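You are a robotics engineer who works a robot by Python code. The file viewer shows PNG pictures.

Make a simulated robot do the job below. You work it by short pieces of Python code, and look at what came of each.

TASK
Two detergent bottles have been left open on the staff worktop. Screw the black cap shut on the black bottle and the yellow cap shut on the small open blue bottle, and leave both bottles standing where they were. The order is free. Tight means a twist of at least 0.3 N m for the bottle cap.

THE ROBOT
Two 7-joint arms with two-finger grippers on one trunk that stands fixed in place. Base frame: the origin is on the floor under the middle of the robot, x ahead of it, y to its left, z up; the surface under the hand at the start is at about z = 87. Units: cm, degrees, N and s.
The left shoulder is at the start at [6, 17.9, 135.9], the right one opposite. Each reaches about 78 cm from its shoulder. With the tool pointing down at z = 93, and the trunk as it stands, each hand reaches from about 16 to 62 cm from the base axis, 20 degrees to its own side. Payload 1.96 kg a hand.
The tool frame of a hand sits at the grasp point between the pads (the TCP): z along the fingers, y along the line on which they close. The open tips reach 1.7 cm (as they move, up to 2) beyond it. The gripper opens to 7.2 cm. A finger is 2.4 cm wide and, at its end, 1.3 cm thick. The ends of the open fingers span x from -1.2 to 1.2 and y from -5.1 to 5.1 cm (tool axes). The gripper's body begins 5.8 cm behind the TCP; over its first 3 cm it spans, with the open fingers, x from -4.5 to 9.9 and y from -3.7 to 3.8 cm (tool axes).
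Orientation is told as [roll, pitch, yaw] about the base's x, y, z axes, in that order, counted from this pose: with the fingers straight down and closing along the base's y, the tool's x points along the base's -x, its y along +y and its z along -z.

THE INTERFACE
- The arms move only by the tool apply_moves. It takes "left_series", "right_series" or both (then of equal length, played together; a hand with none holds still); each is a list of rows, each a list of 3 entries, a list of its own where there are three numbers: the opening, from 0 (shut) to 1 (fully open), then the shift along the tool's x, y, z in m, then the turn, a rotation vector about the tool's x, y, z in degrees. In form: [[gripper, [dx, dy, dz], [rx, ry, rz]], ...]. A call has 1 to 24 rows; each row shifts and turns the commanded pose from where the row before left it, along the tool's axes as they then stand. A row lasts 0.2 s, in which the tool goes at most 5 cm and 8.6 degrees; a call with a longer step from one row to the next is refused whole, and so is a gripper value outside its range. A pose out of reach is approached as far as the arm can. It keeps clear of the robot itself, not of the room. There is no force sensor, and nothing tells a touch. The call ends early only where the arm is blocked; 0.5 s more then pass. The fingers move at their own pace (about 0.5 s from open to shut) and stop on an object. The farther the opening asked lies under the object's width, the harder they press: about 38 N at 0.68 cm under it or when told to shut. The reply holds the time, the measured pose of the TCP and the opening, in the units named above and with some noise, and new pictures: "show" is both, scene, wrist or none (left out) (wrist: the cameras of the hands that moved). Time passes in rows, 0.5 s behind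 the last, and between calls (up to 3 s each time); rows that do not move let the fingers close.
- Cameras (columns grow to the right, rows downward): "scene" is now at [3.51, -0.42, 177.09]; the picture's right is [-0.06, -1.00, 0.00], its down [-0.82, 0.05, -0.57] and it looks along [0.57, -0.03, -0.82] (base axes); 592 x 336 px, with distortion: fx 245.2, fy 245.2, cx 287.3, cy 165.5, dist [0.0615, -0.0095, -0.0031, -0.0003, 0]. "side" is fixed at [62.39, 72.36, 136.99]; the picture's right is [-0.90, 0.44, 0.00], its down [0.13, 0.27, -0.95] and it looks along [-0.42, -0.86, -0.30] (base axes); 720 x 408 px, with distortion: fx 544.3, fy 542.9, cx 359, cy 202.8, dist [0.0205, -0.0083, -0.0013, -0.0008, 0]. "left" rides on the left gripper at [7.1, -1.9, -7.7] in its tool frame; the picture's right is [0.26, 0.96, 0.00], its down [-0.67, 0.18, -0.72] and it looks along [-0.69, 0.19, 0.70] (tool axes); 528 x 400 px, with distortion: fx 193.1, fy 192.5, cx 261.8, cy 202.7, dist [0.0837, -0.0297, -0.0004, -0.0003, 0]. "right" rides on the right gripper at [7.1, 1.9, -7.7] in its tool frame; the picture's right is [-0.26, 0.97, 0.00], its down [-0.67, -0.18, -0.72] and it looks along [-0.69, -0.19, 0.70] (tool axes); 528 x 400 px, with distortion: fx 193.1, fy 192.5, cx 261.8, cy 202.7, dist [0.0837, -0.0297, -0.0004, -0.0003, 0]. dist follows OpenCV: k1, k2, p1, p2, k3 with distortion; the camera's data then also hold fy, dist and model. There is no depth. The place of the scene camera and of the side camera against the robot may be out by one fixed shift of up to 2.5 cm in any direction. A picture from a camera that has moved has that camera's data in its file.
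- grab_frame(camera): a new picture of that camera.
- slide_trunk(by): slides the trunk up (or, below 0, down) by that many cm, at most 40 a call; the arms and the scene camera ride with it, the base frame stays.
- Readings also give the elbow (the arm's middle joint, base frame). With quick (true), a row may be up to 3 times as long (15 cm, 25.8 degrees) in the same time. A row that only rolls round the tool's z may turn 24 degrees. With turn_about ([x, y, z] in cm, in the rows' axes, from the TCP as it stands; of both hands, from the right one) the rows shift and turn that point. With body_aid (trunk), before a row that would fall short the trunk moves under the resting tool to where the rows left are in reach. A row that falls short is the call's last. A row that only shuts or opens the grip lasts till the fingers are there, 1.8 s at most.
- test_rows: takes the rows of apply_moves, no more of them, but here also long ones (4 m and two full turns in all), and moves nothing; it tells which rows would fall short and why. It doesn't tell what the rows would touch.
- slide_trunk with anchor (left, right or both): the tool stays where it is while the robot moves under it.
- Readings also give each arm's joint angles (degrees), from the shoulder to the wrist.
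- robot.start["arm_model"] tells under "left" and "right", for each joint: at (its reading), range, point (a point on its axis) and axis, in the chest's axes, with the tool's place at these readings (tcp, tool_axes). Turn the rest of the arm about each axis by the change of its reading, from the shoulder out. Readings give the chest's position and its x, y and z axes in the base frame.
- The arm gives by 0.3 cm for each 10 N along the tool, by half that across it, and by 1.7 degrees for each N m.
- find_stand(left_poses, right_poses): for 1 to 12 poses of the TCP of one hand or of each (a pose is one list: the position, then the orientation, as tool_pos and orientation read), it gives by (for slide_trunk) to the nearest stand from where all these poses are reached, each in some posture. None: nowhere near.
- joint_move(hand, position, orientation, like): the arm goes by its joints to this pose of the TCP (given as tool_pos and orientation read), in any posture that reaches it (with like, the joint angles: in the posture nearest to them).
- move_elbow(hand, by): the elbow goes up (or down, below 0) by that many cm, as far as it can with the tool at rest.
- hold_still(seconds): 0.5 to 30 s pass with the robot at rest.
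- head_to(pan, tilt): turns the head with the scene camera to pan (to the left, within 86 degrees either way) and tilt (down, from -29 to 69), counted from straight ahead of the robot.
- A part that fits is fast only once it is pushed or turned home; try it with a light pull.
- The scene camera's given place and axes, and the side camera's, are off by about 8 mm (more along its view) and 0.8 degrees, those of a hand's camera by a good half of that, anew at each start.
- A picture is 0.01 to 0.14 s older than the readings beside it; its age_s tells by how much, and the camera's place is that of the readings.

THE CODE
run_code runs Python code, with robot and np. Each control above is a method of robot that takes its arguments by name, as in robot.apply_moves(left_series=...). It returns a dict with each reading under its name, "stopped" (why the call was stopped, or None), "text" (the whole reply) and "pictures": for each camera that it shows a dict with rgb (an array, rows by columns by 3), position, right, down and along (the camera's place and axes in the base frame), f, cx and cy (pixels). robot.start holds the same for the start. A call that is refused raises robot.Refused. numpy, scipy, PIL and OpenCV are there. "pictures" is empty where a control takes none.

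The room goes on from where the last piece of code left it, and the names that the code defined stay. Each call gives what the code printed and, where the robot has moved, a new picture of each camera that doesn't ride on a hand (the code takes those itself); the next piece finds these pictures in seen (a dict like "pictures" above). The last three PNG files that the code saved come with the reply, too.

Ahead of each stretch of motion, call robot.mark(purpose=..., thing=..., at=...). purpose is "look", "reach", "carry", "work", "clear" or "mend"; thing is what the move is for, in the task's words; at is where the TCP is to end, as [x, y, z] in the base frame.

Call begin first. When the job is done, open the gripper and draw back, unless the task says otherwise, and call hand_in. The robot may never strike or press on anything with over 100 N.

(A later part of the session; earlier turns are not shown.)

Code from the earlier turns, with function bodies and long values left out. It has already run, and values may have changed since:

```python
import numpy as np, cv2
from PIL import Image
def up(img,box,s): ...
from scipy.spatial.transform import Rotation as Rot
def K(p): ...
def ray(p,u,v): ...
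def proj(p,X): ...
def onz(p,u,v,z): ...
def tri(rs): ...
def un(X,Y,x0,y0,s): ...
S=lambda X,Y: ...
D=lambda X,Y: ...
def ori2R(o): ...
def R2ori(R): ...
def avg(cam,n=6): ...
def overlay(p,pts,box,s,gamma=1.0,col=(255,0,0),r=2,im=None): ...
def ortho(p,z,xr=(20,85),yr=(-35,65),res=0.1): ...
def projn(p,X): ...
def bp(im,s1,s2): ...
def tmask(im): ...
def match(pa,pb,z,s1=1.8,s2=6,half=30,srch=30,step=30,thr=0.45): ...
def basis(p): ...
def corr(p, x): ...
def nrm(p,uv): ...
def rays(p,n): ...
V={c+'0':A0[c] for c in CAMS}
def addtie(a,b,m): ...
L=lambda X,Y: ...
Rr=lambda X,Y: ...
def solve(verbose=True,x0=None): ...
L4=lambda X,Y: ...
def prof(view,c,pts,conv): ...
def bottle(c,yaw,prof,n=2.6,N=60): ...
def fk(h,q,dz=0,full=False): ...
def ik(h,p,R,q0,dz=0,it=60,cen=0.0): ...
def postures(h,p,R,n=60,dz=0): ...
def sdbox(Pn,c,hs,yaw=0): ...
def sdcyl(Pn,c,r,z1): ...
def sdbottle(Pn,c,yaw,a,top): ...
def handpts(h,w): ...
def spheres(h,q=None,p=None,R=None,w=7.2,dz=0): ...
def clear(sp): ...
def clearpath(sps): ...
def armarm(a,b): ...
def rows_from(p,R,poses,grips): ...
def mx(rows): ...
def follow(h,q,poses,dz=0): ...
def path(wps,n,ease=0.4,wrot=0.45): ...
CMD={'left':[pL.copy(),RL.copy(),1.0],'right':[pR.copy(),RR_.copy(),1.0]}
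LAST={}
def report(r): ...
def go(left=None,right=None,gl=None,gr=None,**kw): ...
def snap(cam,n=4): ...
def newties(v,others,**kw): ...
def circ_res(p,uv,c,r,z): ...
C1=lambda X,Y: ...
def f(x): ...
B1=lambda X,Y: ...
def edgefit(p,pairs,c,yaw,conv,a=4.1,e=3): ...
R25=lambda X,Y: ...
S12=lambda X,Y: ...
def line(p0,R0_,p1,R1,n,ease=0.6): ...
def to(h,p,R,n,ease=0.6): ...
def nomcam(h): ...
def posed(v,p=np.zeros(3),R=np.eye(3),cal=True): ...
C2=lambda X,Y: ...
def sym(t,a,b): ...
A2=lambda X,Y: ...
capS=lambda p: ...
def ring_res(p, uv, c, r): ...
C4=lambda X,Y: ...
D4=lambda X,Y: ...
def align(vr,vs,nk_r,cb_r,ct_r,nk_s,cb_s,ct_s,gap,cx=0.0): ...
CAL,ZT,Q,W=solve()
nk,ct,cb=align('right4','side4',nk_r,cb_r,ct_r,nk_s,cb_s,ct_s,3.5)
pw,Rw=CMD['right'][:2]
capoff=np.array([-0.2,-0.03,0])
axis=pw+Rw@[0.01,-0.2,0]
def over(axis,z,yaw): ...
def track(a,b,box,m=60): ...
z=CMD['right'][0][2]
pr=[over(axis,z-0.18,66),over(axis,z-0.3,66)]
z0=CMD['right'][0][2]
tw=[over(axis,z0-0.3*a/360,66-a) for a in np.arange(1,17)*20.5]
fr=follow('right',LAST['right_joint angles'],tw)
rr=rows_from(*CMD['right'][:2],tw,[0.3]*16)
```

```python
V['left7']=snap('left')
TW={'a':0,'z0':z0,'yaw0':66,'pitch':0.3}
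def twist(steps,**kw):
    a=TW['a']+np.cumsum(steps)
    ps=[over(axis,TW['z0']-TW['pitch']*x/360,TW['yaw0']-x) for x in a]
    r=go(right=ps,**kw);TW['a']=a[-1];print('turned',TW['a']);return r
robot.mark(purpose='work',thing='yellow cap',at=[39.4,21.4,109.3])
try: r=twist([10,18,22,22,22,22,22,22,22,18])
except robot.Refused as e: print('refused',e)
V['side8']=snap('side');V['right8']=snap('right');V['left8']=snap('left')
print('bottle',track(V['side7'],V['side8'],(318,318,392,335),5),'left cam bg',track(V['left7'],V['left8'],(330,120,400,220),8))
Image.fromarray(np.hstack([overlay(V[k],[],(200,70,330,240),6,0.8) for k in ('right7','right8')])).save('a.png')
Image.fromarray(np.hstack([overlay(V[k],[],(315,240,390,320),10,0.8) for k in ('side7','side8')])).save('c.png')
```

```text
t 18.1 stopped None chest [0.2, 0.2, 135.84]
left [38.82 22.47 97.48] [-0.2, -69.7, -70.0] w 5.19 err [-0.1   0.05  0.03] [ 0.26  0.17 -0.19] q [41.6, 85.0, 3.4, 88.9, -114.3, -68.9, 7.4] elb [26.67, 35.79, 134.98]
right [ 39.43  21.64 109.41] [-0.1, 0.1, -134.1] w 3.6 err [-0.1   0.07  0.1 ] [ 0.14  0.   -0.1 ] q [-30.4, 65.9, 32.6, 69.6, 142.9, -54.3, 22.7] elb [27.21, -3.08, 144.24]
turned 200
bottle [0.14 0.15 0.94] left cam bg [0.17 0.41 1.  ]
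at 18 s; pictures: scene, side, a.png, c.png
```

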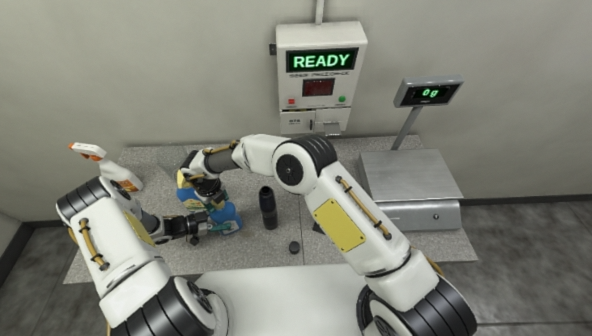

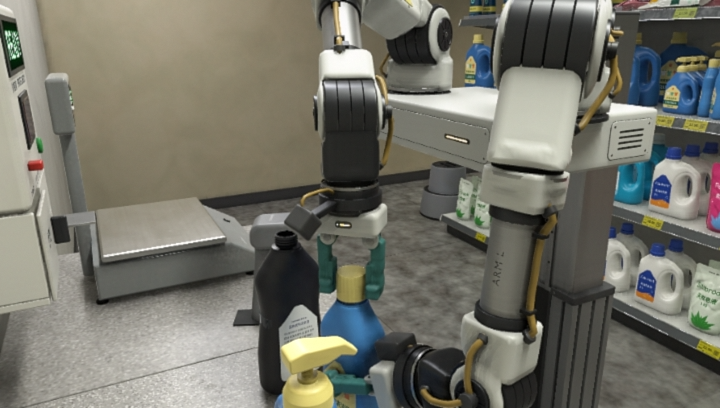

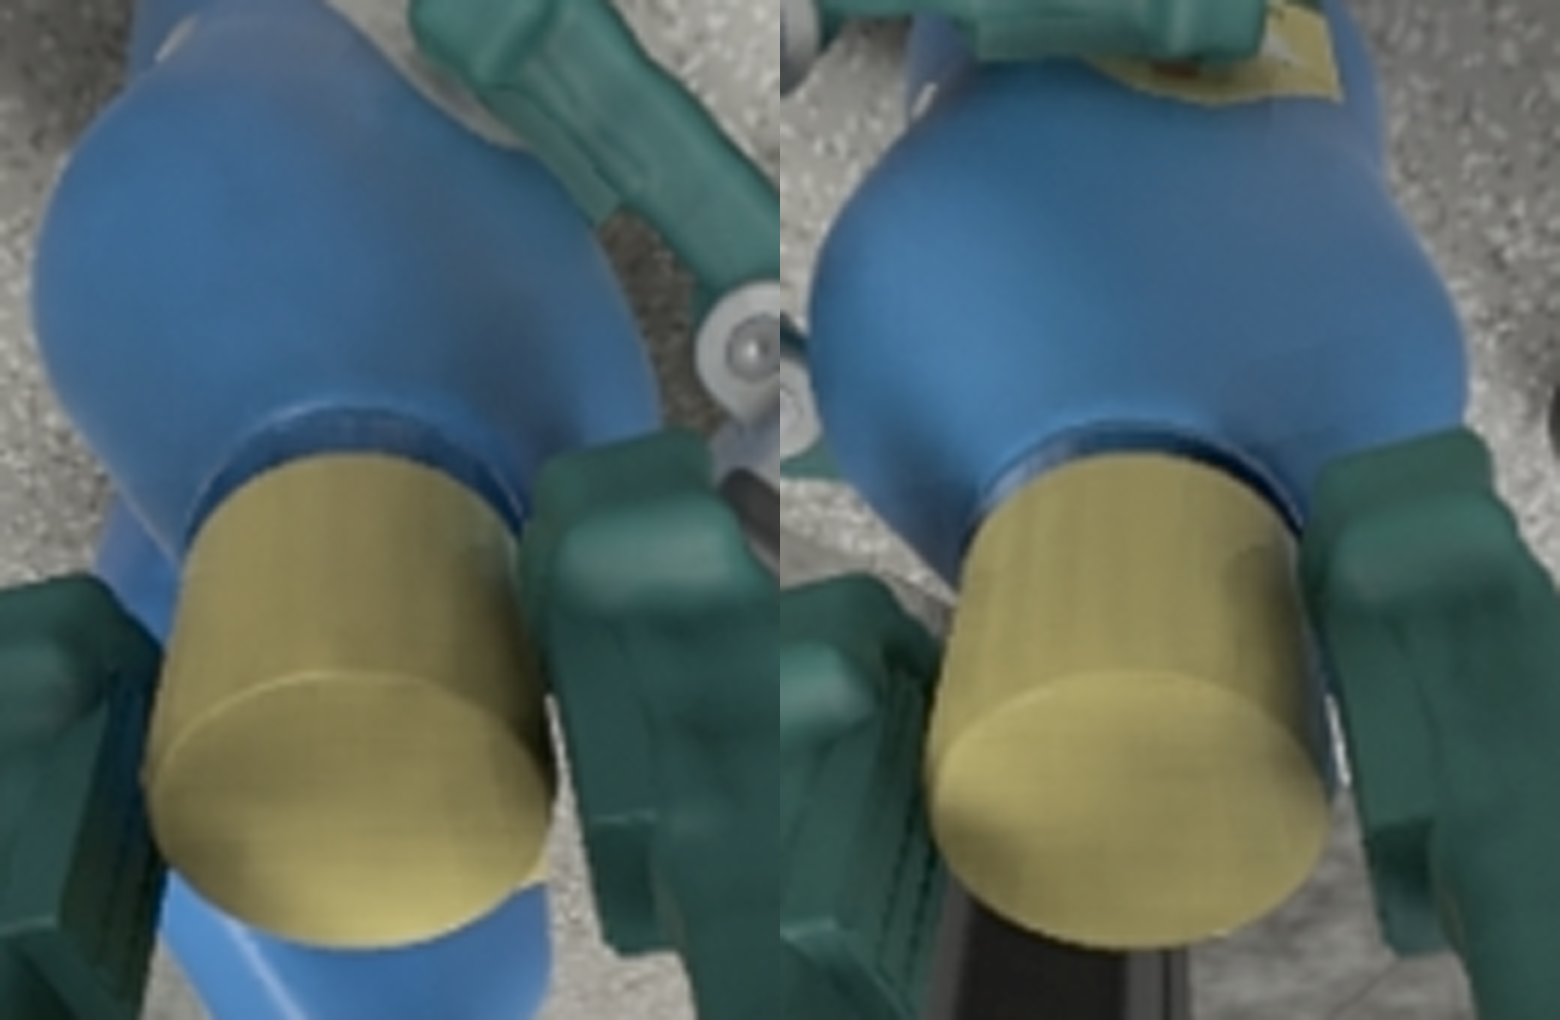

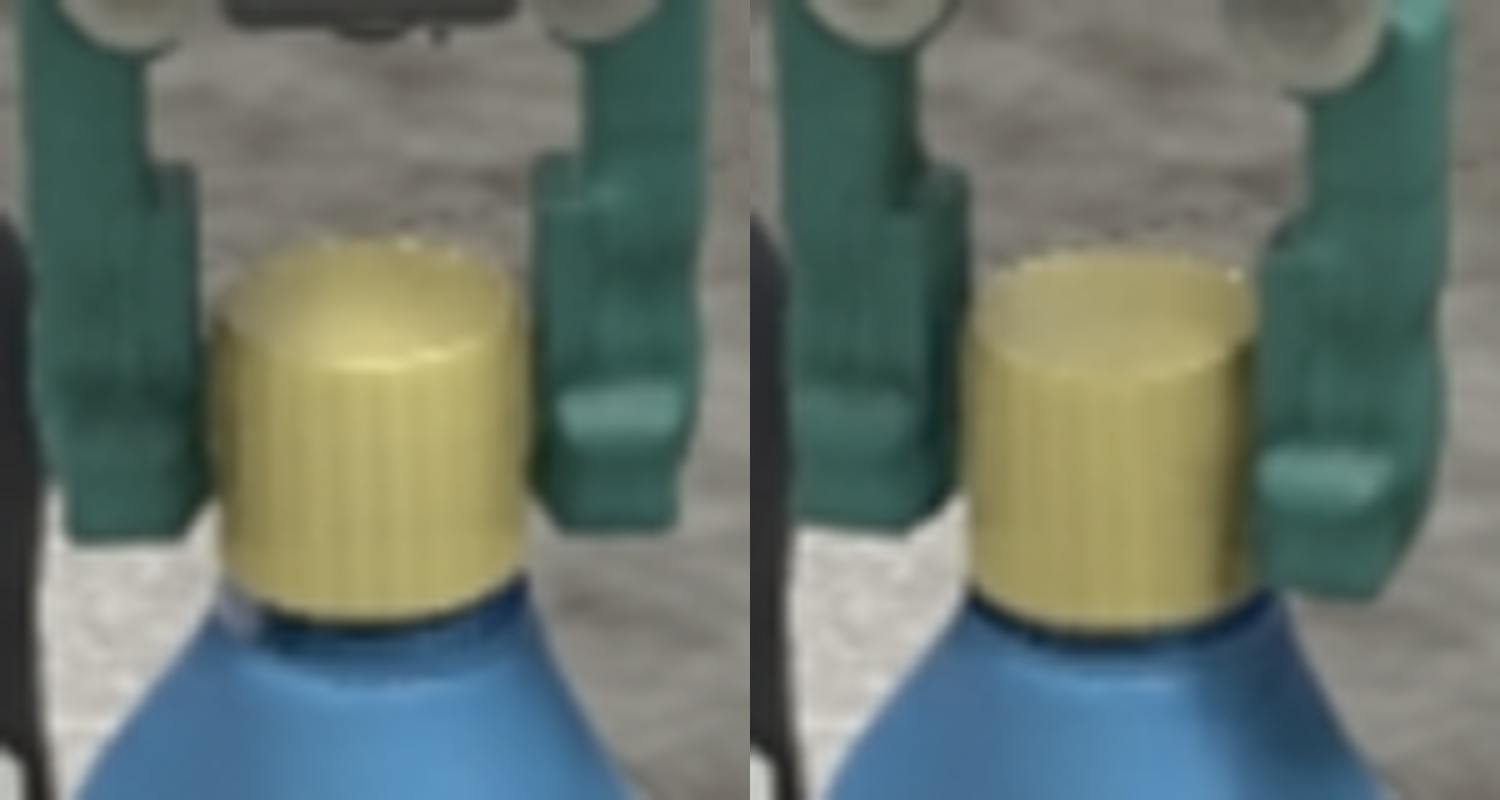

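```python
def lag(r=None):
    r=r or LAST;R=ori2R(r['right_orientation']);return float(np.degrees(Rot.from_matrix(R@CMD['right'][1].T).as_rotvec())[2])
def leftbg(ref,box=(330,120,400,220)):
    return track(ref,avg('left',2)[0],box,10)
for steps in ([15,20,15],[12,12],[12,12],[12,12],[12,12],[10,10]):
    if LAST['right_joint angles'][6]+sum(steps)*0.97>169: break
    r=twist(steps);print('  lag',round(lag(),2),'left bg',leftbg(V['left7']))
    if lag()>0.45 or r['stopped']: break
V['side9']=snap('side');V['right9']=snap('right');V['left9']=snap('left')
Image.fromarray(np.hstack([overlay(V[k],[],(200,70,330,240),6,0.8) for k in ('right8','right9')])).save('a.png')
Image.fromarray(np.hstack([overlay(V[k],[],(315,240,390,320),10,0.8) for k in ('side8','side9')])).save('c.png')
```

```text
t 19.2 stopped None chest [0.25, 0.17, 135.64]
left [38.84 22.48 97.48] [-0.8, -69.8, -69.4] w 5.19 err [-0.08  0.06  0.03] [ 0.09  0.33 -0.15] q [41.6, 84.6, 3.4, 89.3, -114.3, -68.9, 7.6] elb [26.53, 35.92, 134.87]
right [ 39.53  21.43 109.32] [-0.2, -0.2, 176.0] w 3.6 err [-0.04  0.03  0.05] [ 0.21  0.19 -0.  ] q [-30.1, 65.8, 32.6, 69.6, 143.3, -54.4, 72.2] elb [27.39, -3.2, 144.12]
turned 250
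  lag -0.0 left bg [0.09 0.66 1.  ]
t 20.1 stopped None chest [0.28, 0.25, 135.79]
left [38.81 22.48 97.48] [-0.5, -69.8, -69.5] w 5.19 err [-0.11  0.06  0.03] [0.13 0.23 0.03] q [41.7, 84.8, 3.5, 89.2, -114.2, -68.9, 7.4] elb [26.37, 35.73, 135.02]
right [ 39.37  21.43 109.25] [-0.2, -0.3, 151.7] w 3.6 err [-0.16  0.1  -0.  ] [ 0.32  0.17 -0.3 ] q [-30.6, 65.4, 31.6, 70.1, 144.1, -53.8, 96.2] elb [27.36, -3.34, 144.49]
turned 274
  lag -0.3 left bg [-0.01  0.22  1.  ]
t 20.8 stopped None chest [0.24, 0.15, 135.87]
left [38.81 22.49 97.47] [-0.7, -69.9, -69.4] w 5.19 err [-0.11  0.07  0.02] [ 0.01  0.26 -0.06] q [41.7, 85.1, 3.4, 88.8, -114.3, -69.0, 7.5] elb [26.37, 35.73, 135.02]
right [ 39.34  21.39 109.22] [0.0, -0.3, 127.8] w 3.6 err [-0.13  0.12 -0.01] [ 0.24  0.18 -0.2 ] q [-30.7, 65.4, 31.3, 70.2, 144.4, -53.5, 120.0] elb [27.23, -3.11, 144.58]
turned 298
  lag -0.2 left bg [-0.03  0.19  1.  ]
t 21.7 stopped None chest [0.25, 0.16, 135.84]
left [38.81 22.49 97.47] [-0.6, -69.9, -69.4] w 5.19 err [-0.11  0.07  0.02] [0.02 0.23 0.04] q [41.8, 85.0, 3.5, 88.9, -114.3, -69.0, 7.5] elb [26.37, 35.73, 135.02]
right [ 39.4   21.31 109.26] [0.0, -0.3, 104.1] w 3.6 err [0.01 0.06 0.05] [0.29 0.07 0.1 ] q [-31.1, 65.0, 30.6, 70.6, 145.1, -53.1, 143.6] elb [26.99, -3.08, 144.45]
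turned 322
  lag 0.1 left bg [0.01 0.05 1.  ]
t 22.5 stopped None chest [0.22, 0.15, 135.84]
left [38.8  22.49 97.47] [-0.5, -69.9, -69.4] w 5.19 err [-0.12  0.07  0.02] [0.03 0.2  0.13] q [41.8, 85.1, 3.5, 88.8, -114.3, -69.0, 7.5] elb [26.37, 35.73, 135.02]
right [ 39.21  21.38 109.36] [0.0, -0.2, 80.1] w 3.6 err [-0.1   0.12  0.17] [ 0.2  -0.03  0.1 ] q [-33.3, 63.7, 26.7, 71.0, 149.4, -51.7, 165.6] elb [26.5, -2.37, 145.06]
turned 346
  lag 0.1 left bg [ 0.05 -0.04  1.  ]
at 23 s; pictures: scene, side, a.png, c.png
```

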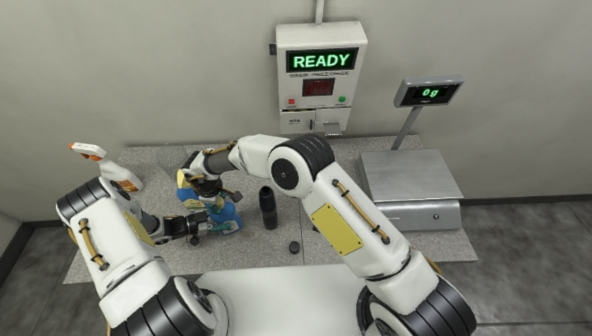

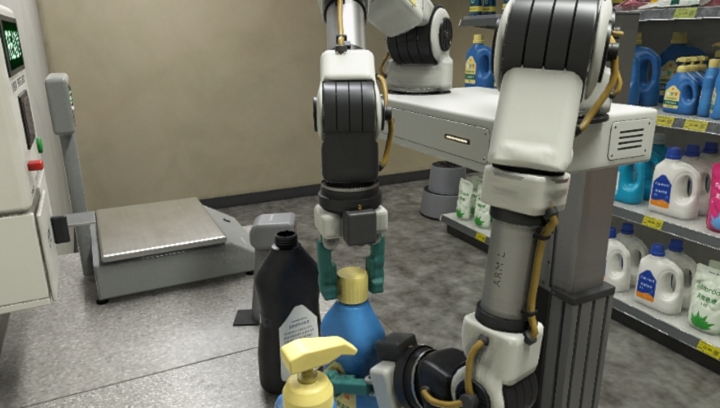

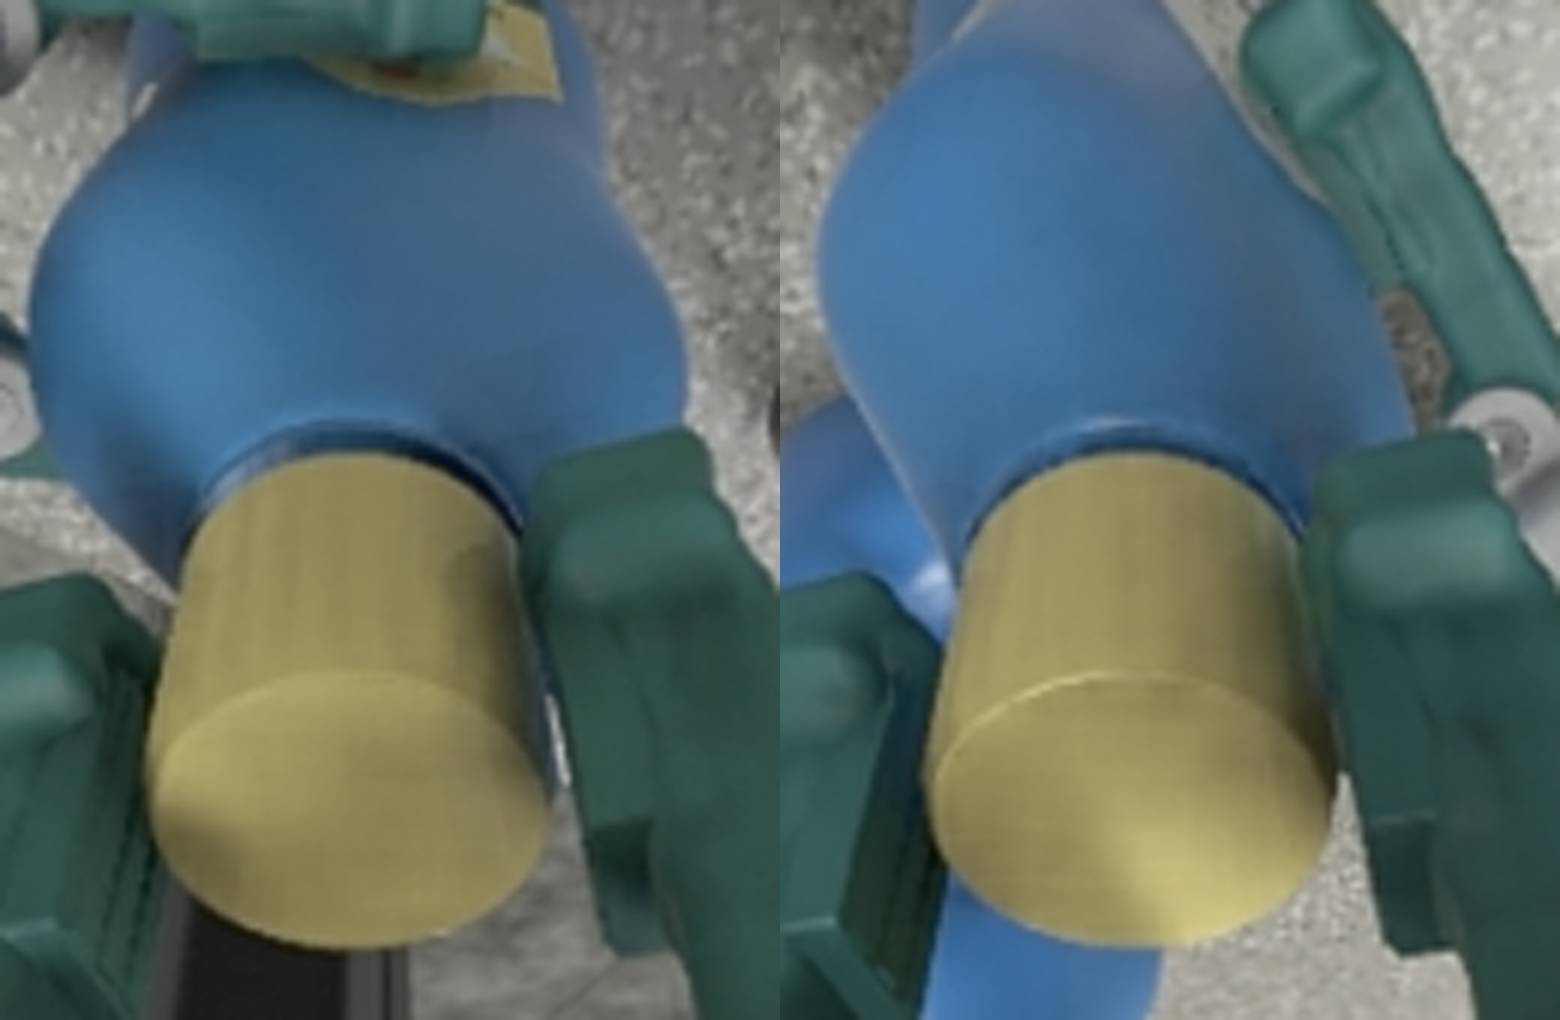

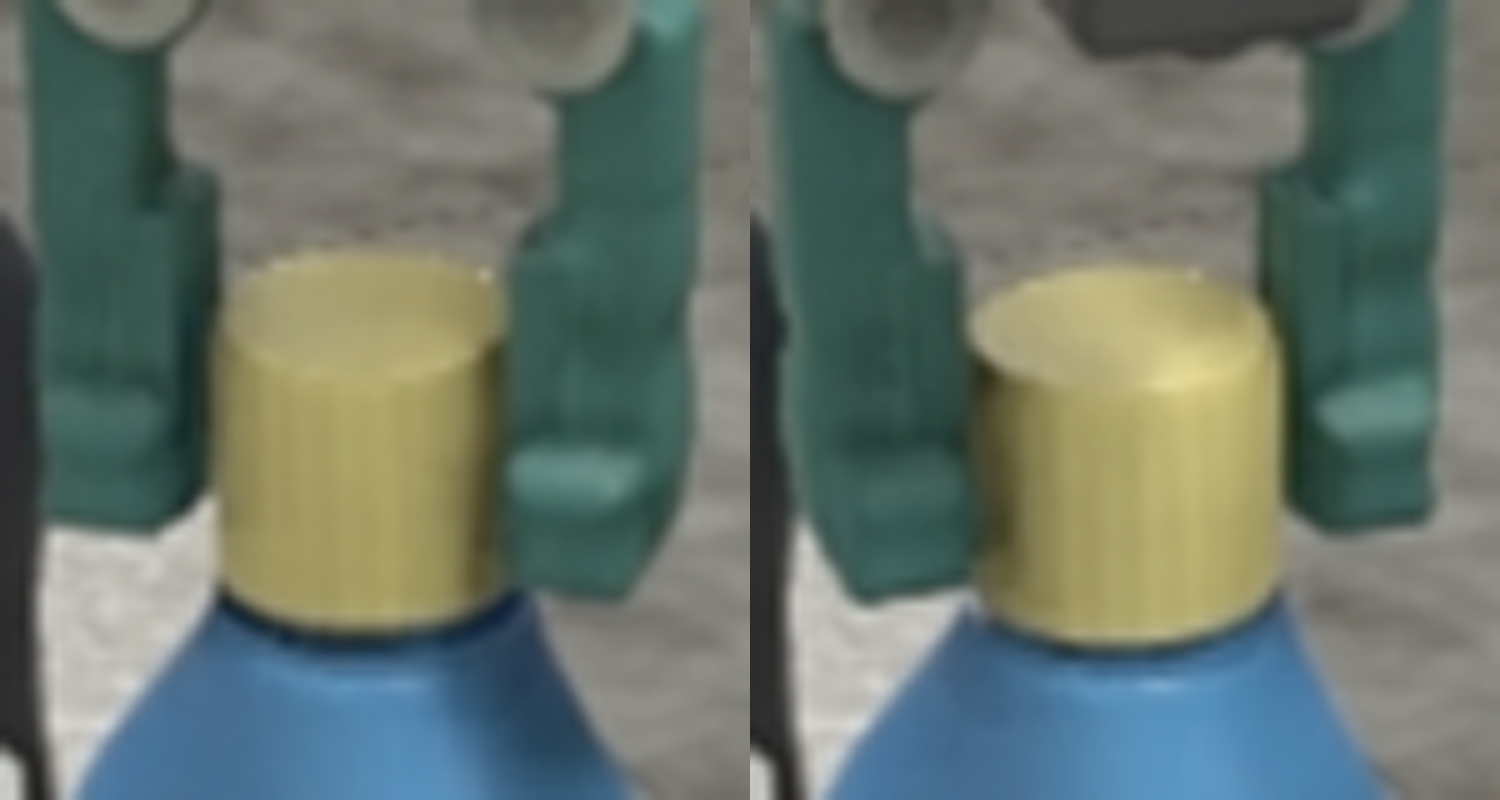

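```python
def regrip(back,dz=0.1,gopen=0.72,g=0.3):
    global capoff
    p,R=CMD['right'][:2];yaw=TW['yaw0']-TW['a'];n=int(np.ceil(back/21));off0=capoff.copy()
    st_=np.r_[0.5,np.ones(n-1),0.5];a=np.cumsum(st_)/st_.sum()*back;ps=[(p,R)]
    for i,x in enumerate(a):
        capoff=off0*(1-(i+1)/len(a));ps.append(over(axis,p[2]+dz*(i+1)/len(a),yaw+x))
    ps.append(ps[-1])
    r=go(right=ps,gr=[gopen]*(len(ps)-1)+[g])
    TW.update(a=0,z0=ps[-1][0][2],yaw0=yaw+back);return r
robot.mark(purpose='work',thing='yellow cap',at=[39.4,21.4,109.3])
r=regrip(200)
V['side10']=snap('side');V['right10']=snap('right');V['left10']=snap('left')
print('lag',lag(),leftbg(V['left7']))
Image.fromarray(np.hstack([overlay(V[k],[],(200,70,330,240),6,0.8) for k in ('right9','right10')])).save('a.png')
Image.fromarray(np.hstack([overlay(V[k],[],(315,240,390,320),10,0.8) for k in ('side9','side10')])).save('c.png')
```

```text
t 26.5 stopped None chest [0.26, 0.13, 135.92]
left [38.75 22.51 97.47] [-0.7, -70.0, -69.3] w 5.19 err [-0.17  0.09  0.02] [-0.08  0.22  0.04] q [41.8, 85.3, 3.4, 88.7, -114.3, -69.2, 7.5] elb [26.37, 35.73, 135.02]
right [ 39.17  21.69 109.19] [-0.1, 0.0, -79.9] w 3.6 err [-0.2   0.24 -0.1 ] [-0.02  0.1   0.1 ] q [-19.2, 76.7, 55.9, 69.8, 116.6, -64.3, -21.3] elb [30.33, -6.44, 140.23]
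lag 0.09999997461519808 [ 0.05 -0.03  1.  ]
at 27 s; pictures: scene, side, a.png, c.png
```

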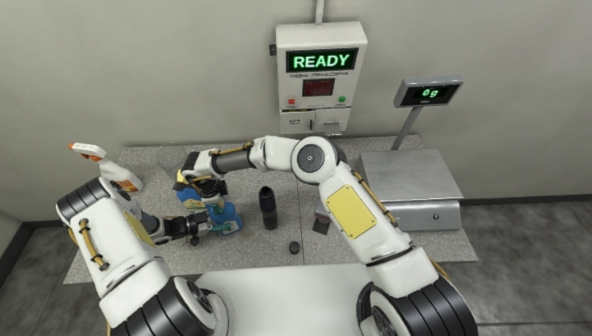

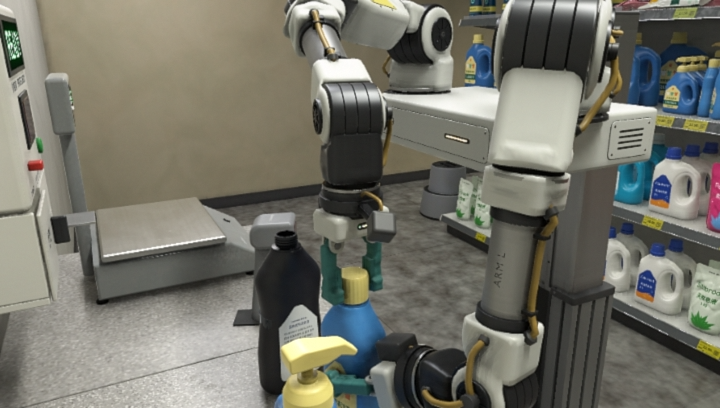

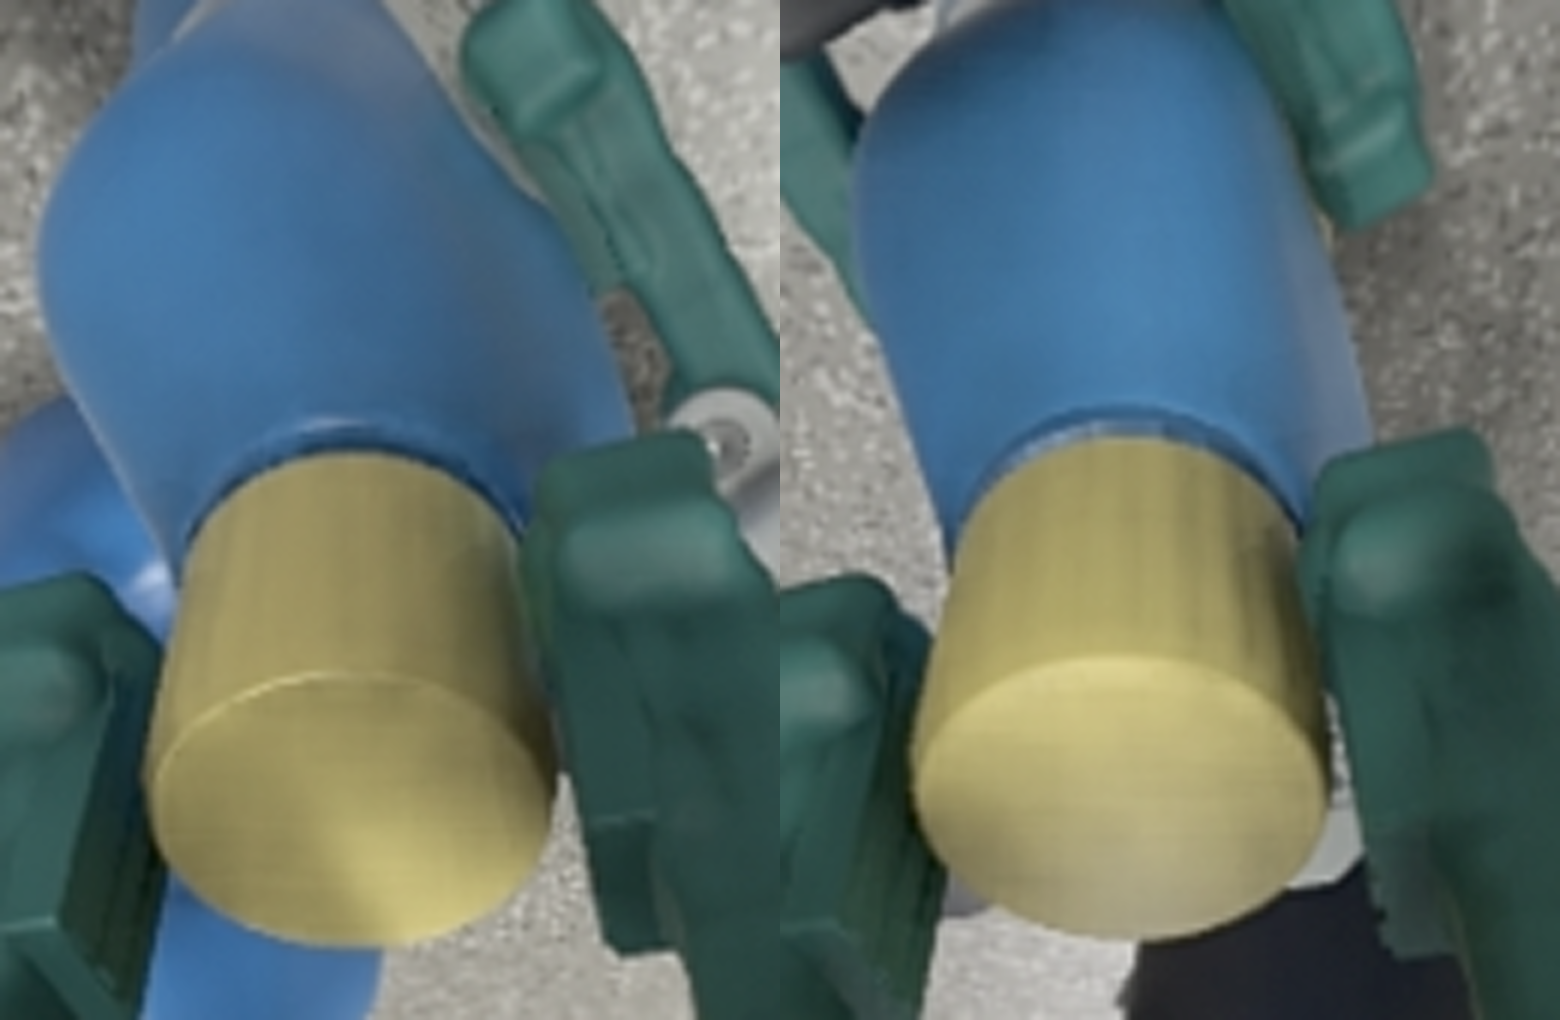

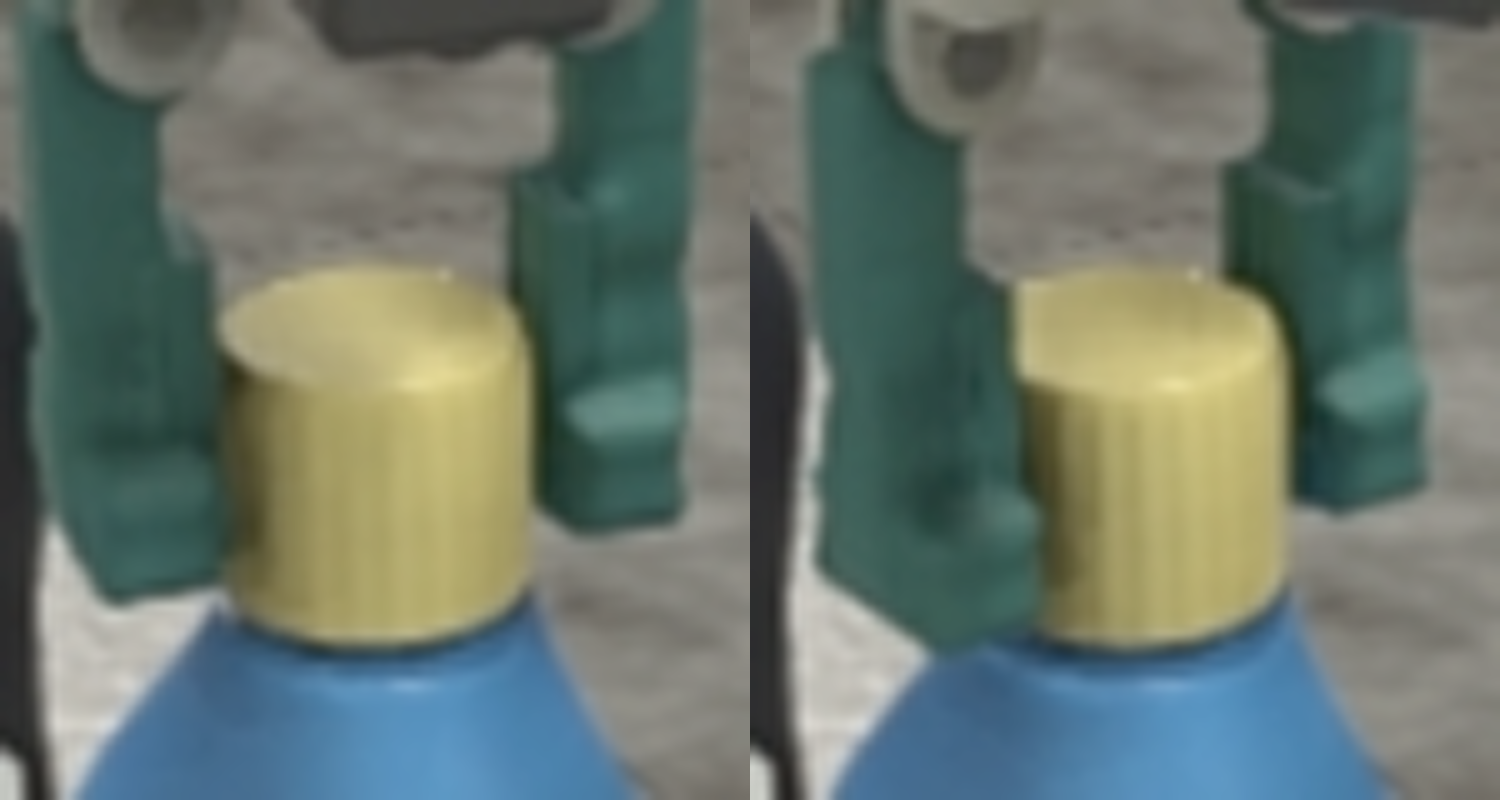

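```python
TW['pitch']=0.4
robot.mark(purpose='work',thing='yellow cap',at=[39.4,21.4,109.1])
for i in range(8):
    steps=[12,12]
    if LAST['right_joint angles'][6]+sum(steps)*0.97>169: break
    r=twist(steps);print('  lag',round(lag(),2),'left bg',leftbg(V['left7']))
    if lag()>0.45 or r['stopped']: break
V['side11']=snap('side');V['right11']=snap('right');V['left11']=snap('left')
Image.fromarray(np.hstack([overlay(V[k],[],(200,70,330,240),6,0.8) for k in ('right10','right11')])).save('a.png')
Image.fromarray(np.hstack([overlay(V[k],[],(315,240,390,320),10,0.8) for k in ('side10','side11')])).save('c.png')
```

```text
t 27.4 stopped None chest [0.23, 0.3, 136.0]
left [38.79 22.51 97.47] [-1.1, -70.0, -69.1] w 5.19 err [-0.13  0.09  0.02] [-0.13  0.35 -0.13] q [41.7, 85.2, 3.4, 88.6, -114.4, -69.2, 7.7] elb [26.37, 35.73, 135.02]
right [ 39.22  21.7  109.17] [-0.1, -0.2, -104.1] w 3.6 err [-0.15  0.25 -0.09] [-0.17  0.15 -0.1 ] q [-20.1, 75.6, 53.8, 69.5, 119.2, -63.4, 1.9] elb [29.8, -6.11, 140.88]
turned 24
  lag -0.1 left bg [0.03 0.29 1.  ]
t 28.3 stopped None chest [0.18, 0.29, 136.01]
left [38.77 22.5  97.47] [-0.8, -70.0, -69.4] w 5.19 err [-0.15  0.08  0.02] [-0.09  0.26 -0.15] q [41.7, 85.3, 3.4, 88.6, -114.4, -69.2, 7.5] elb [26.37, 35.73, 135.02]
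right [ 39.17  21.68 109.14] [-0.1, -0.1, -128.1] w 3.6 err [-0.2   0.23 -0.1 ] [-0.02  0.14 -0.1 ] q [-21.1, 74.2, 51.3, 69.8, 121.6, -61.8, 25.4] elb [30.02, -6.07, 141.24]
turned 48
  lag -0.1 left bg [0.1  0.06 1.  ]
t 29.1 stopped None chest [0.18, 0.3, 135.96]
left [38.78 22.48 97.47] [-0.9, -69.7, -69.2] w 5.19 err [-0.14  0.06  0.02] [ 0.17  0.4  -0.04] q [41.7, 85.0, 3.4, 88.9, -114.3, -69.0, 7.6] elb [26.37, 35.73, 135.02]
right [ 39.29  21.53 109.22] [-0.4, -0.3, -151.9] w 3.6 err [-0.08  0.08  0.01] [0.21 0.45 0.1 ] q [-22.9, 72.0, 47.0, 69.9, 126.7, -59.7, 47.4] elb [29.35, -5.26, 142.18]
turned 72
  lag 0.1 left bg [-0.02  0.46  1.  ]
t 30.0 stopped None chest [0.21, 0.28, 135.96]
left [38.77 22.51 97.47] [-0.8, -69.9, -69.9] w 5.19 err [-0.15  0.09  0.02] [-0.    0.29 -0.65] q [41.5, 85.2, 3.2, 88.2, -115.0, -69.6, 7.9] elb [26.64, 35.75, 134.75]
right [ 39.2   21.63 109.19] [-0.1, -0.2, -175.1] w 3.6 err [-0.17  0.18  0.  ] [0.08 0.21 0.9 ] q [-24.4, 70.7, 44.2, 69.8, 129.6, -58.4, 69.5] elb [29.11, -4.92, 142.47]
turned 96
  lag 0.9 left bg [0.99 0.76 0.98]
at 30 s; pictures: scene, side, a.png, c.png
```

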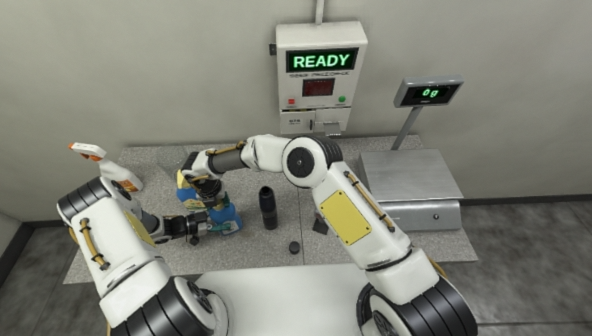

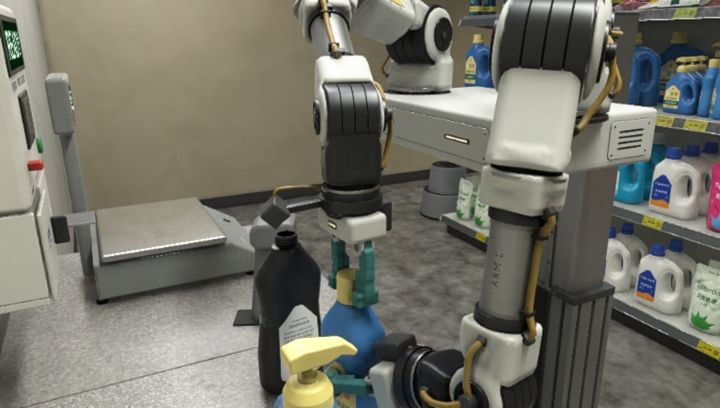

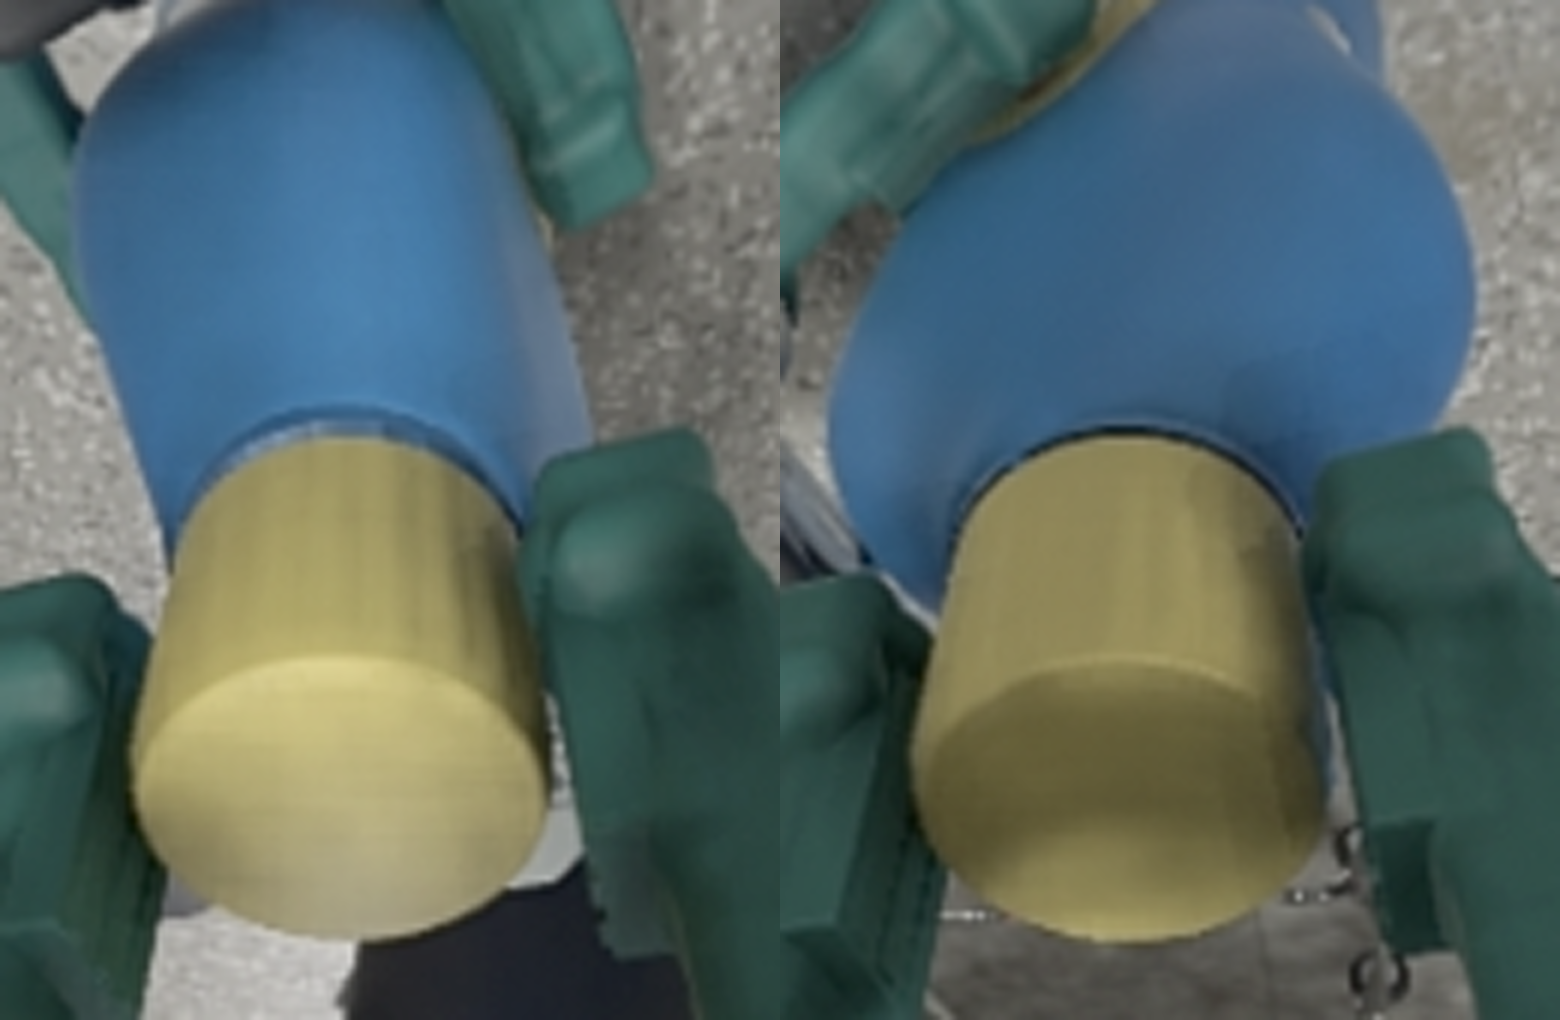

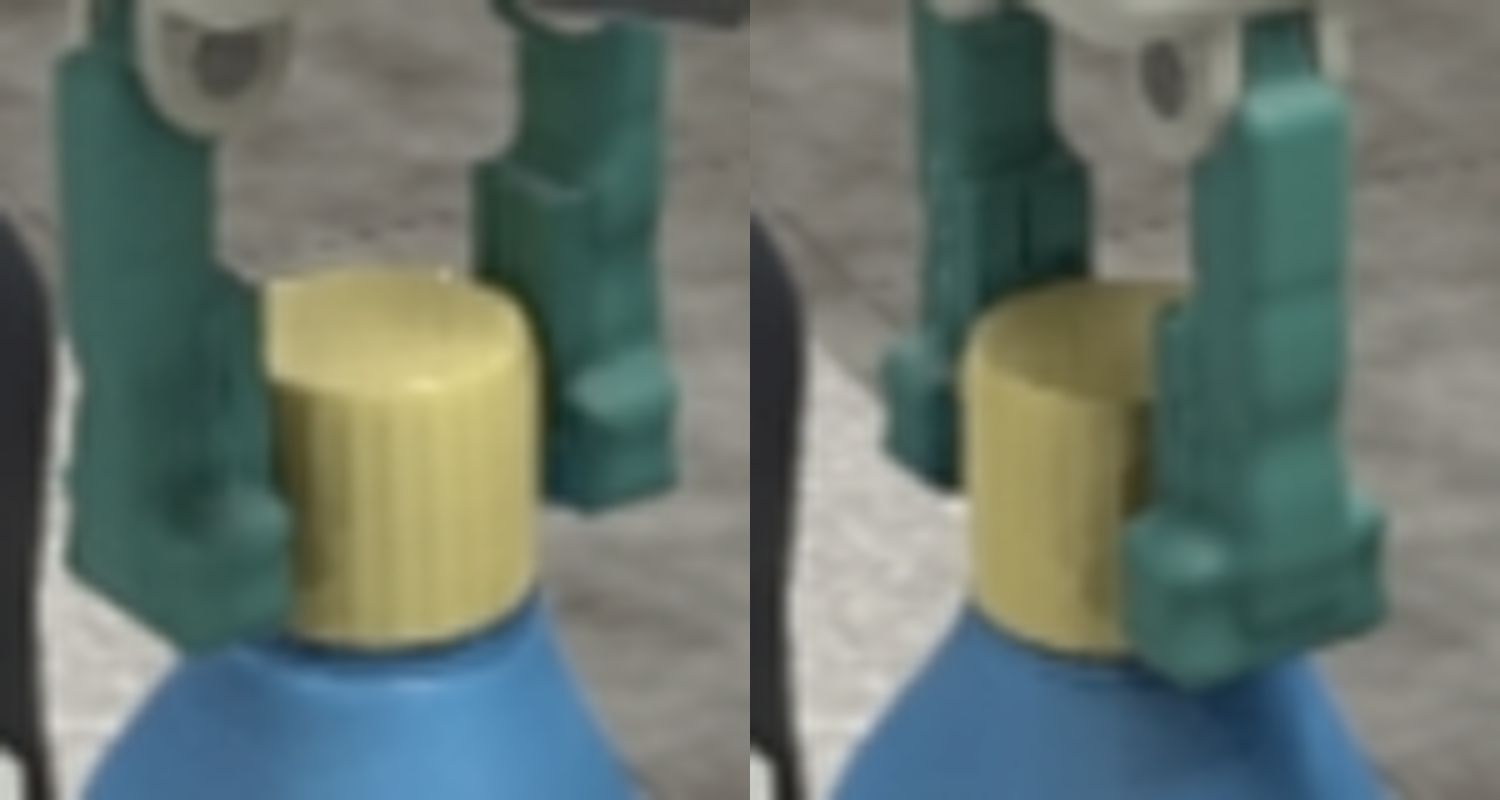

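```python
r=twist([3,3]);print('  lag',round(lag(),2),'left bg',leftbg(V['left7']))
V['side12']=snap('side');V['right12']=snap('right');V['left12']=snap('left')
Image.fromarray(np.hstack([overlay(V[k],[],(200,70,330,240),6,0.8) for k in ('right11','right12')])).save('a.png')
Image.fromarray(np.hstack([overlay(V[k],[],(120,0,420,300),2.6,0.7) for k in ('left7','left12')])).save('c.png')
```

```text
t 30.6 stopped None chest [0.21, 0.31, 135.95]
left [38.76 22.47 97.47] [-0.9, -69.8, -70.4] w 5.19 err [-0.16  0.05  0.02] [ 0.08  0.36 -1.25] q [41.3, 85.1, 3.2, 88.4, -115.0, -69.5, 7.9] elb [26.87, 35.7, 134.73]
right [ 39.14  21.4  109.11] [-0.3, -0.2, 179.2] w 3.6 err [-0.23 -0.05 -0.07] [0.3  0.19 1.2 ] q [-24.5, 70.2, 43.5, 70.4, 130.4, -57.7, 75.1] elb [29.02, -4.64, 143.07]
turned 102
  lag 1.2 left bg [3.12 1.44 0.97]
at 31 s; pictures: scene, side, a.png, c.png
```

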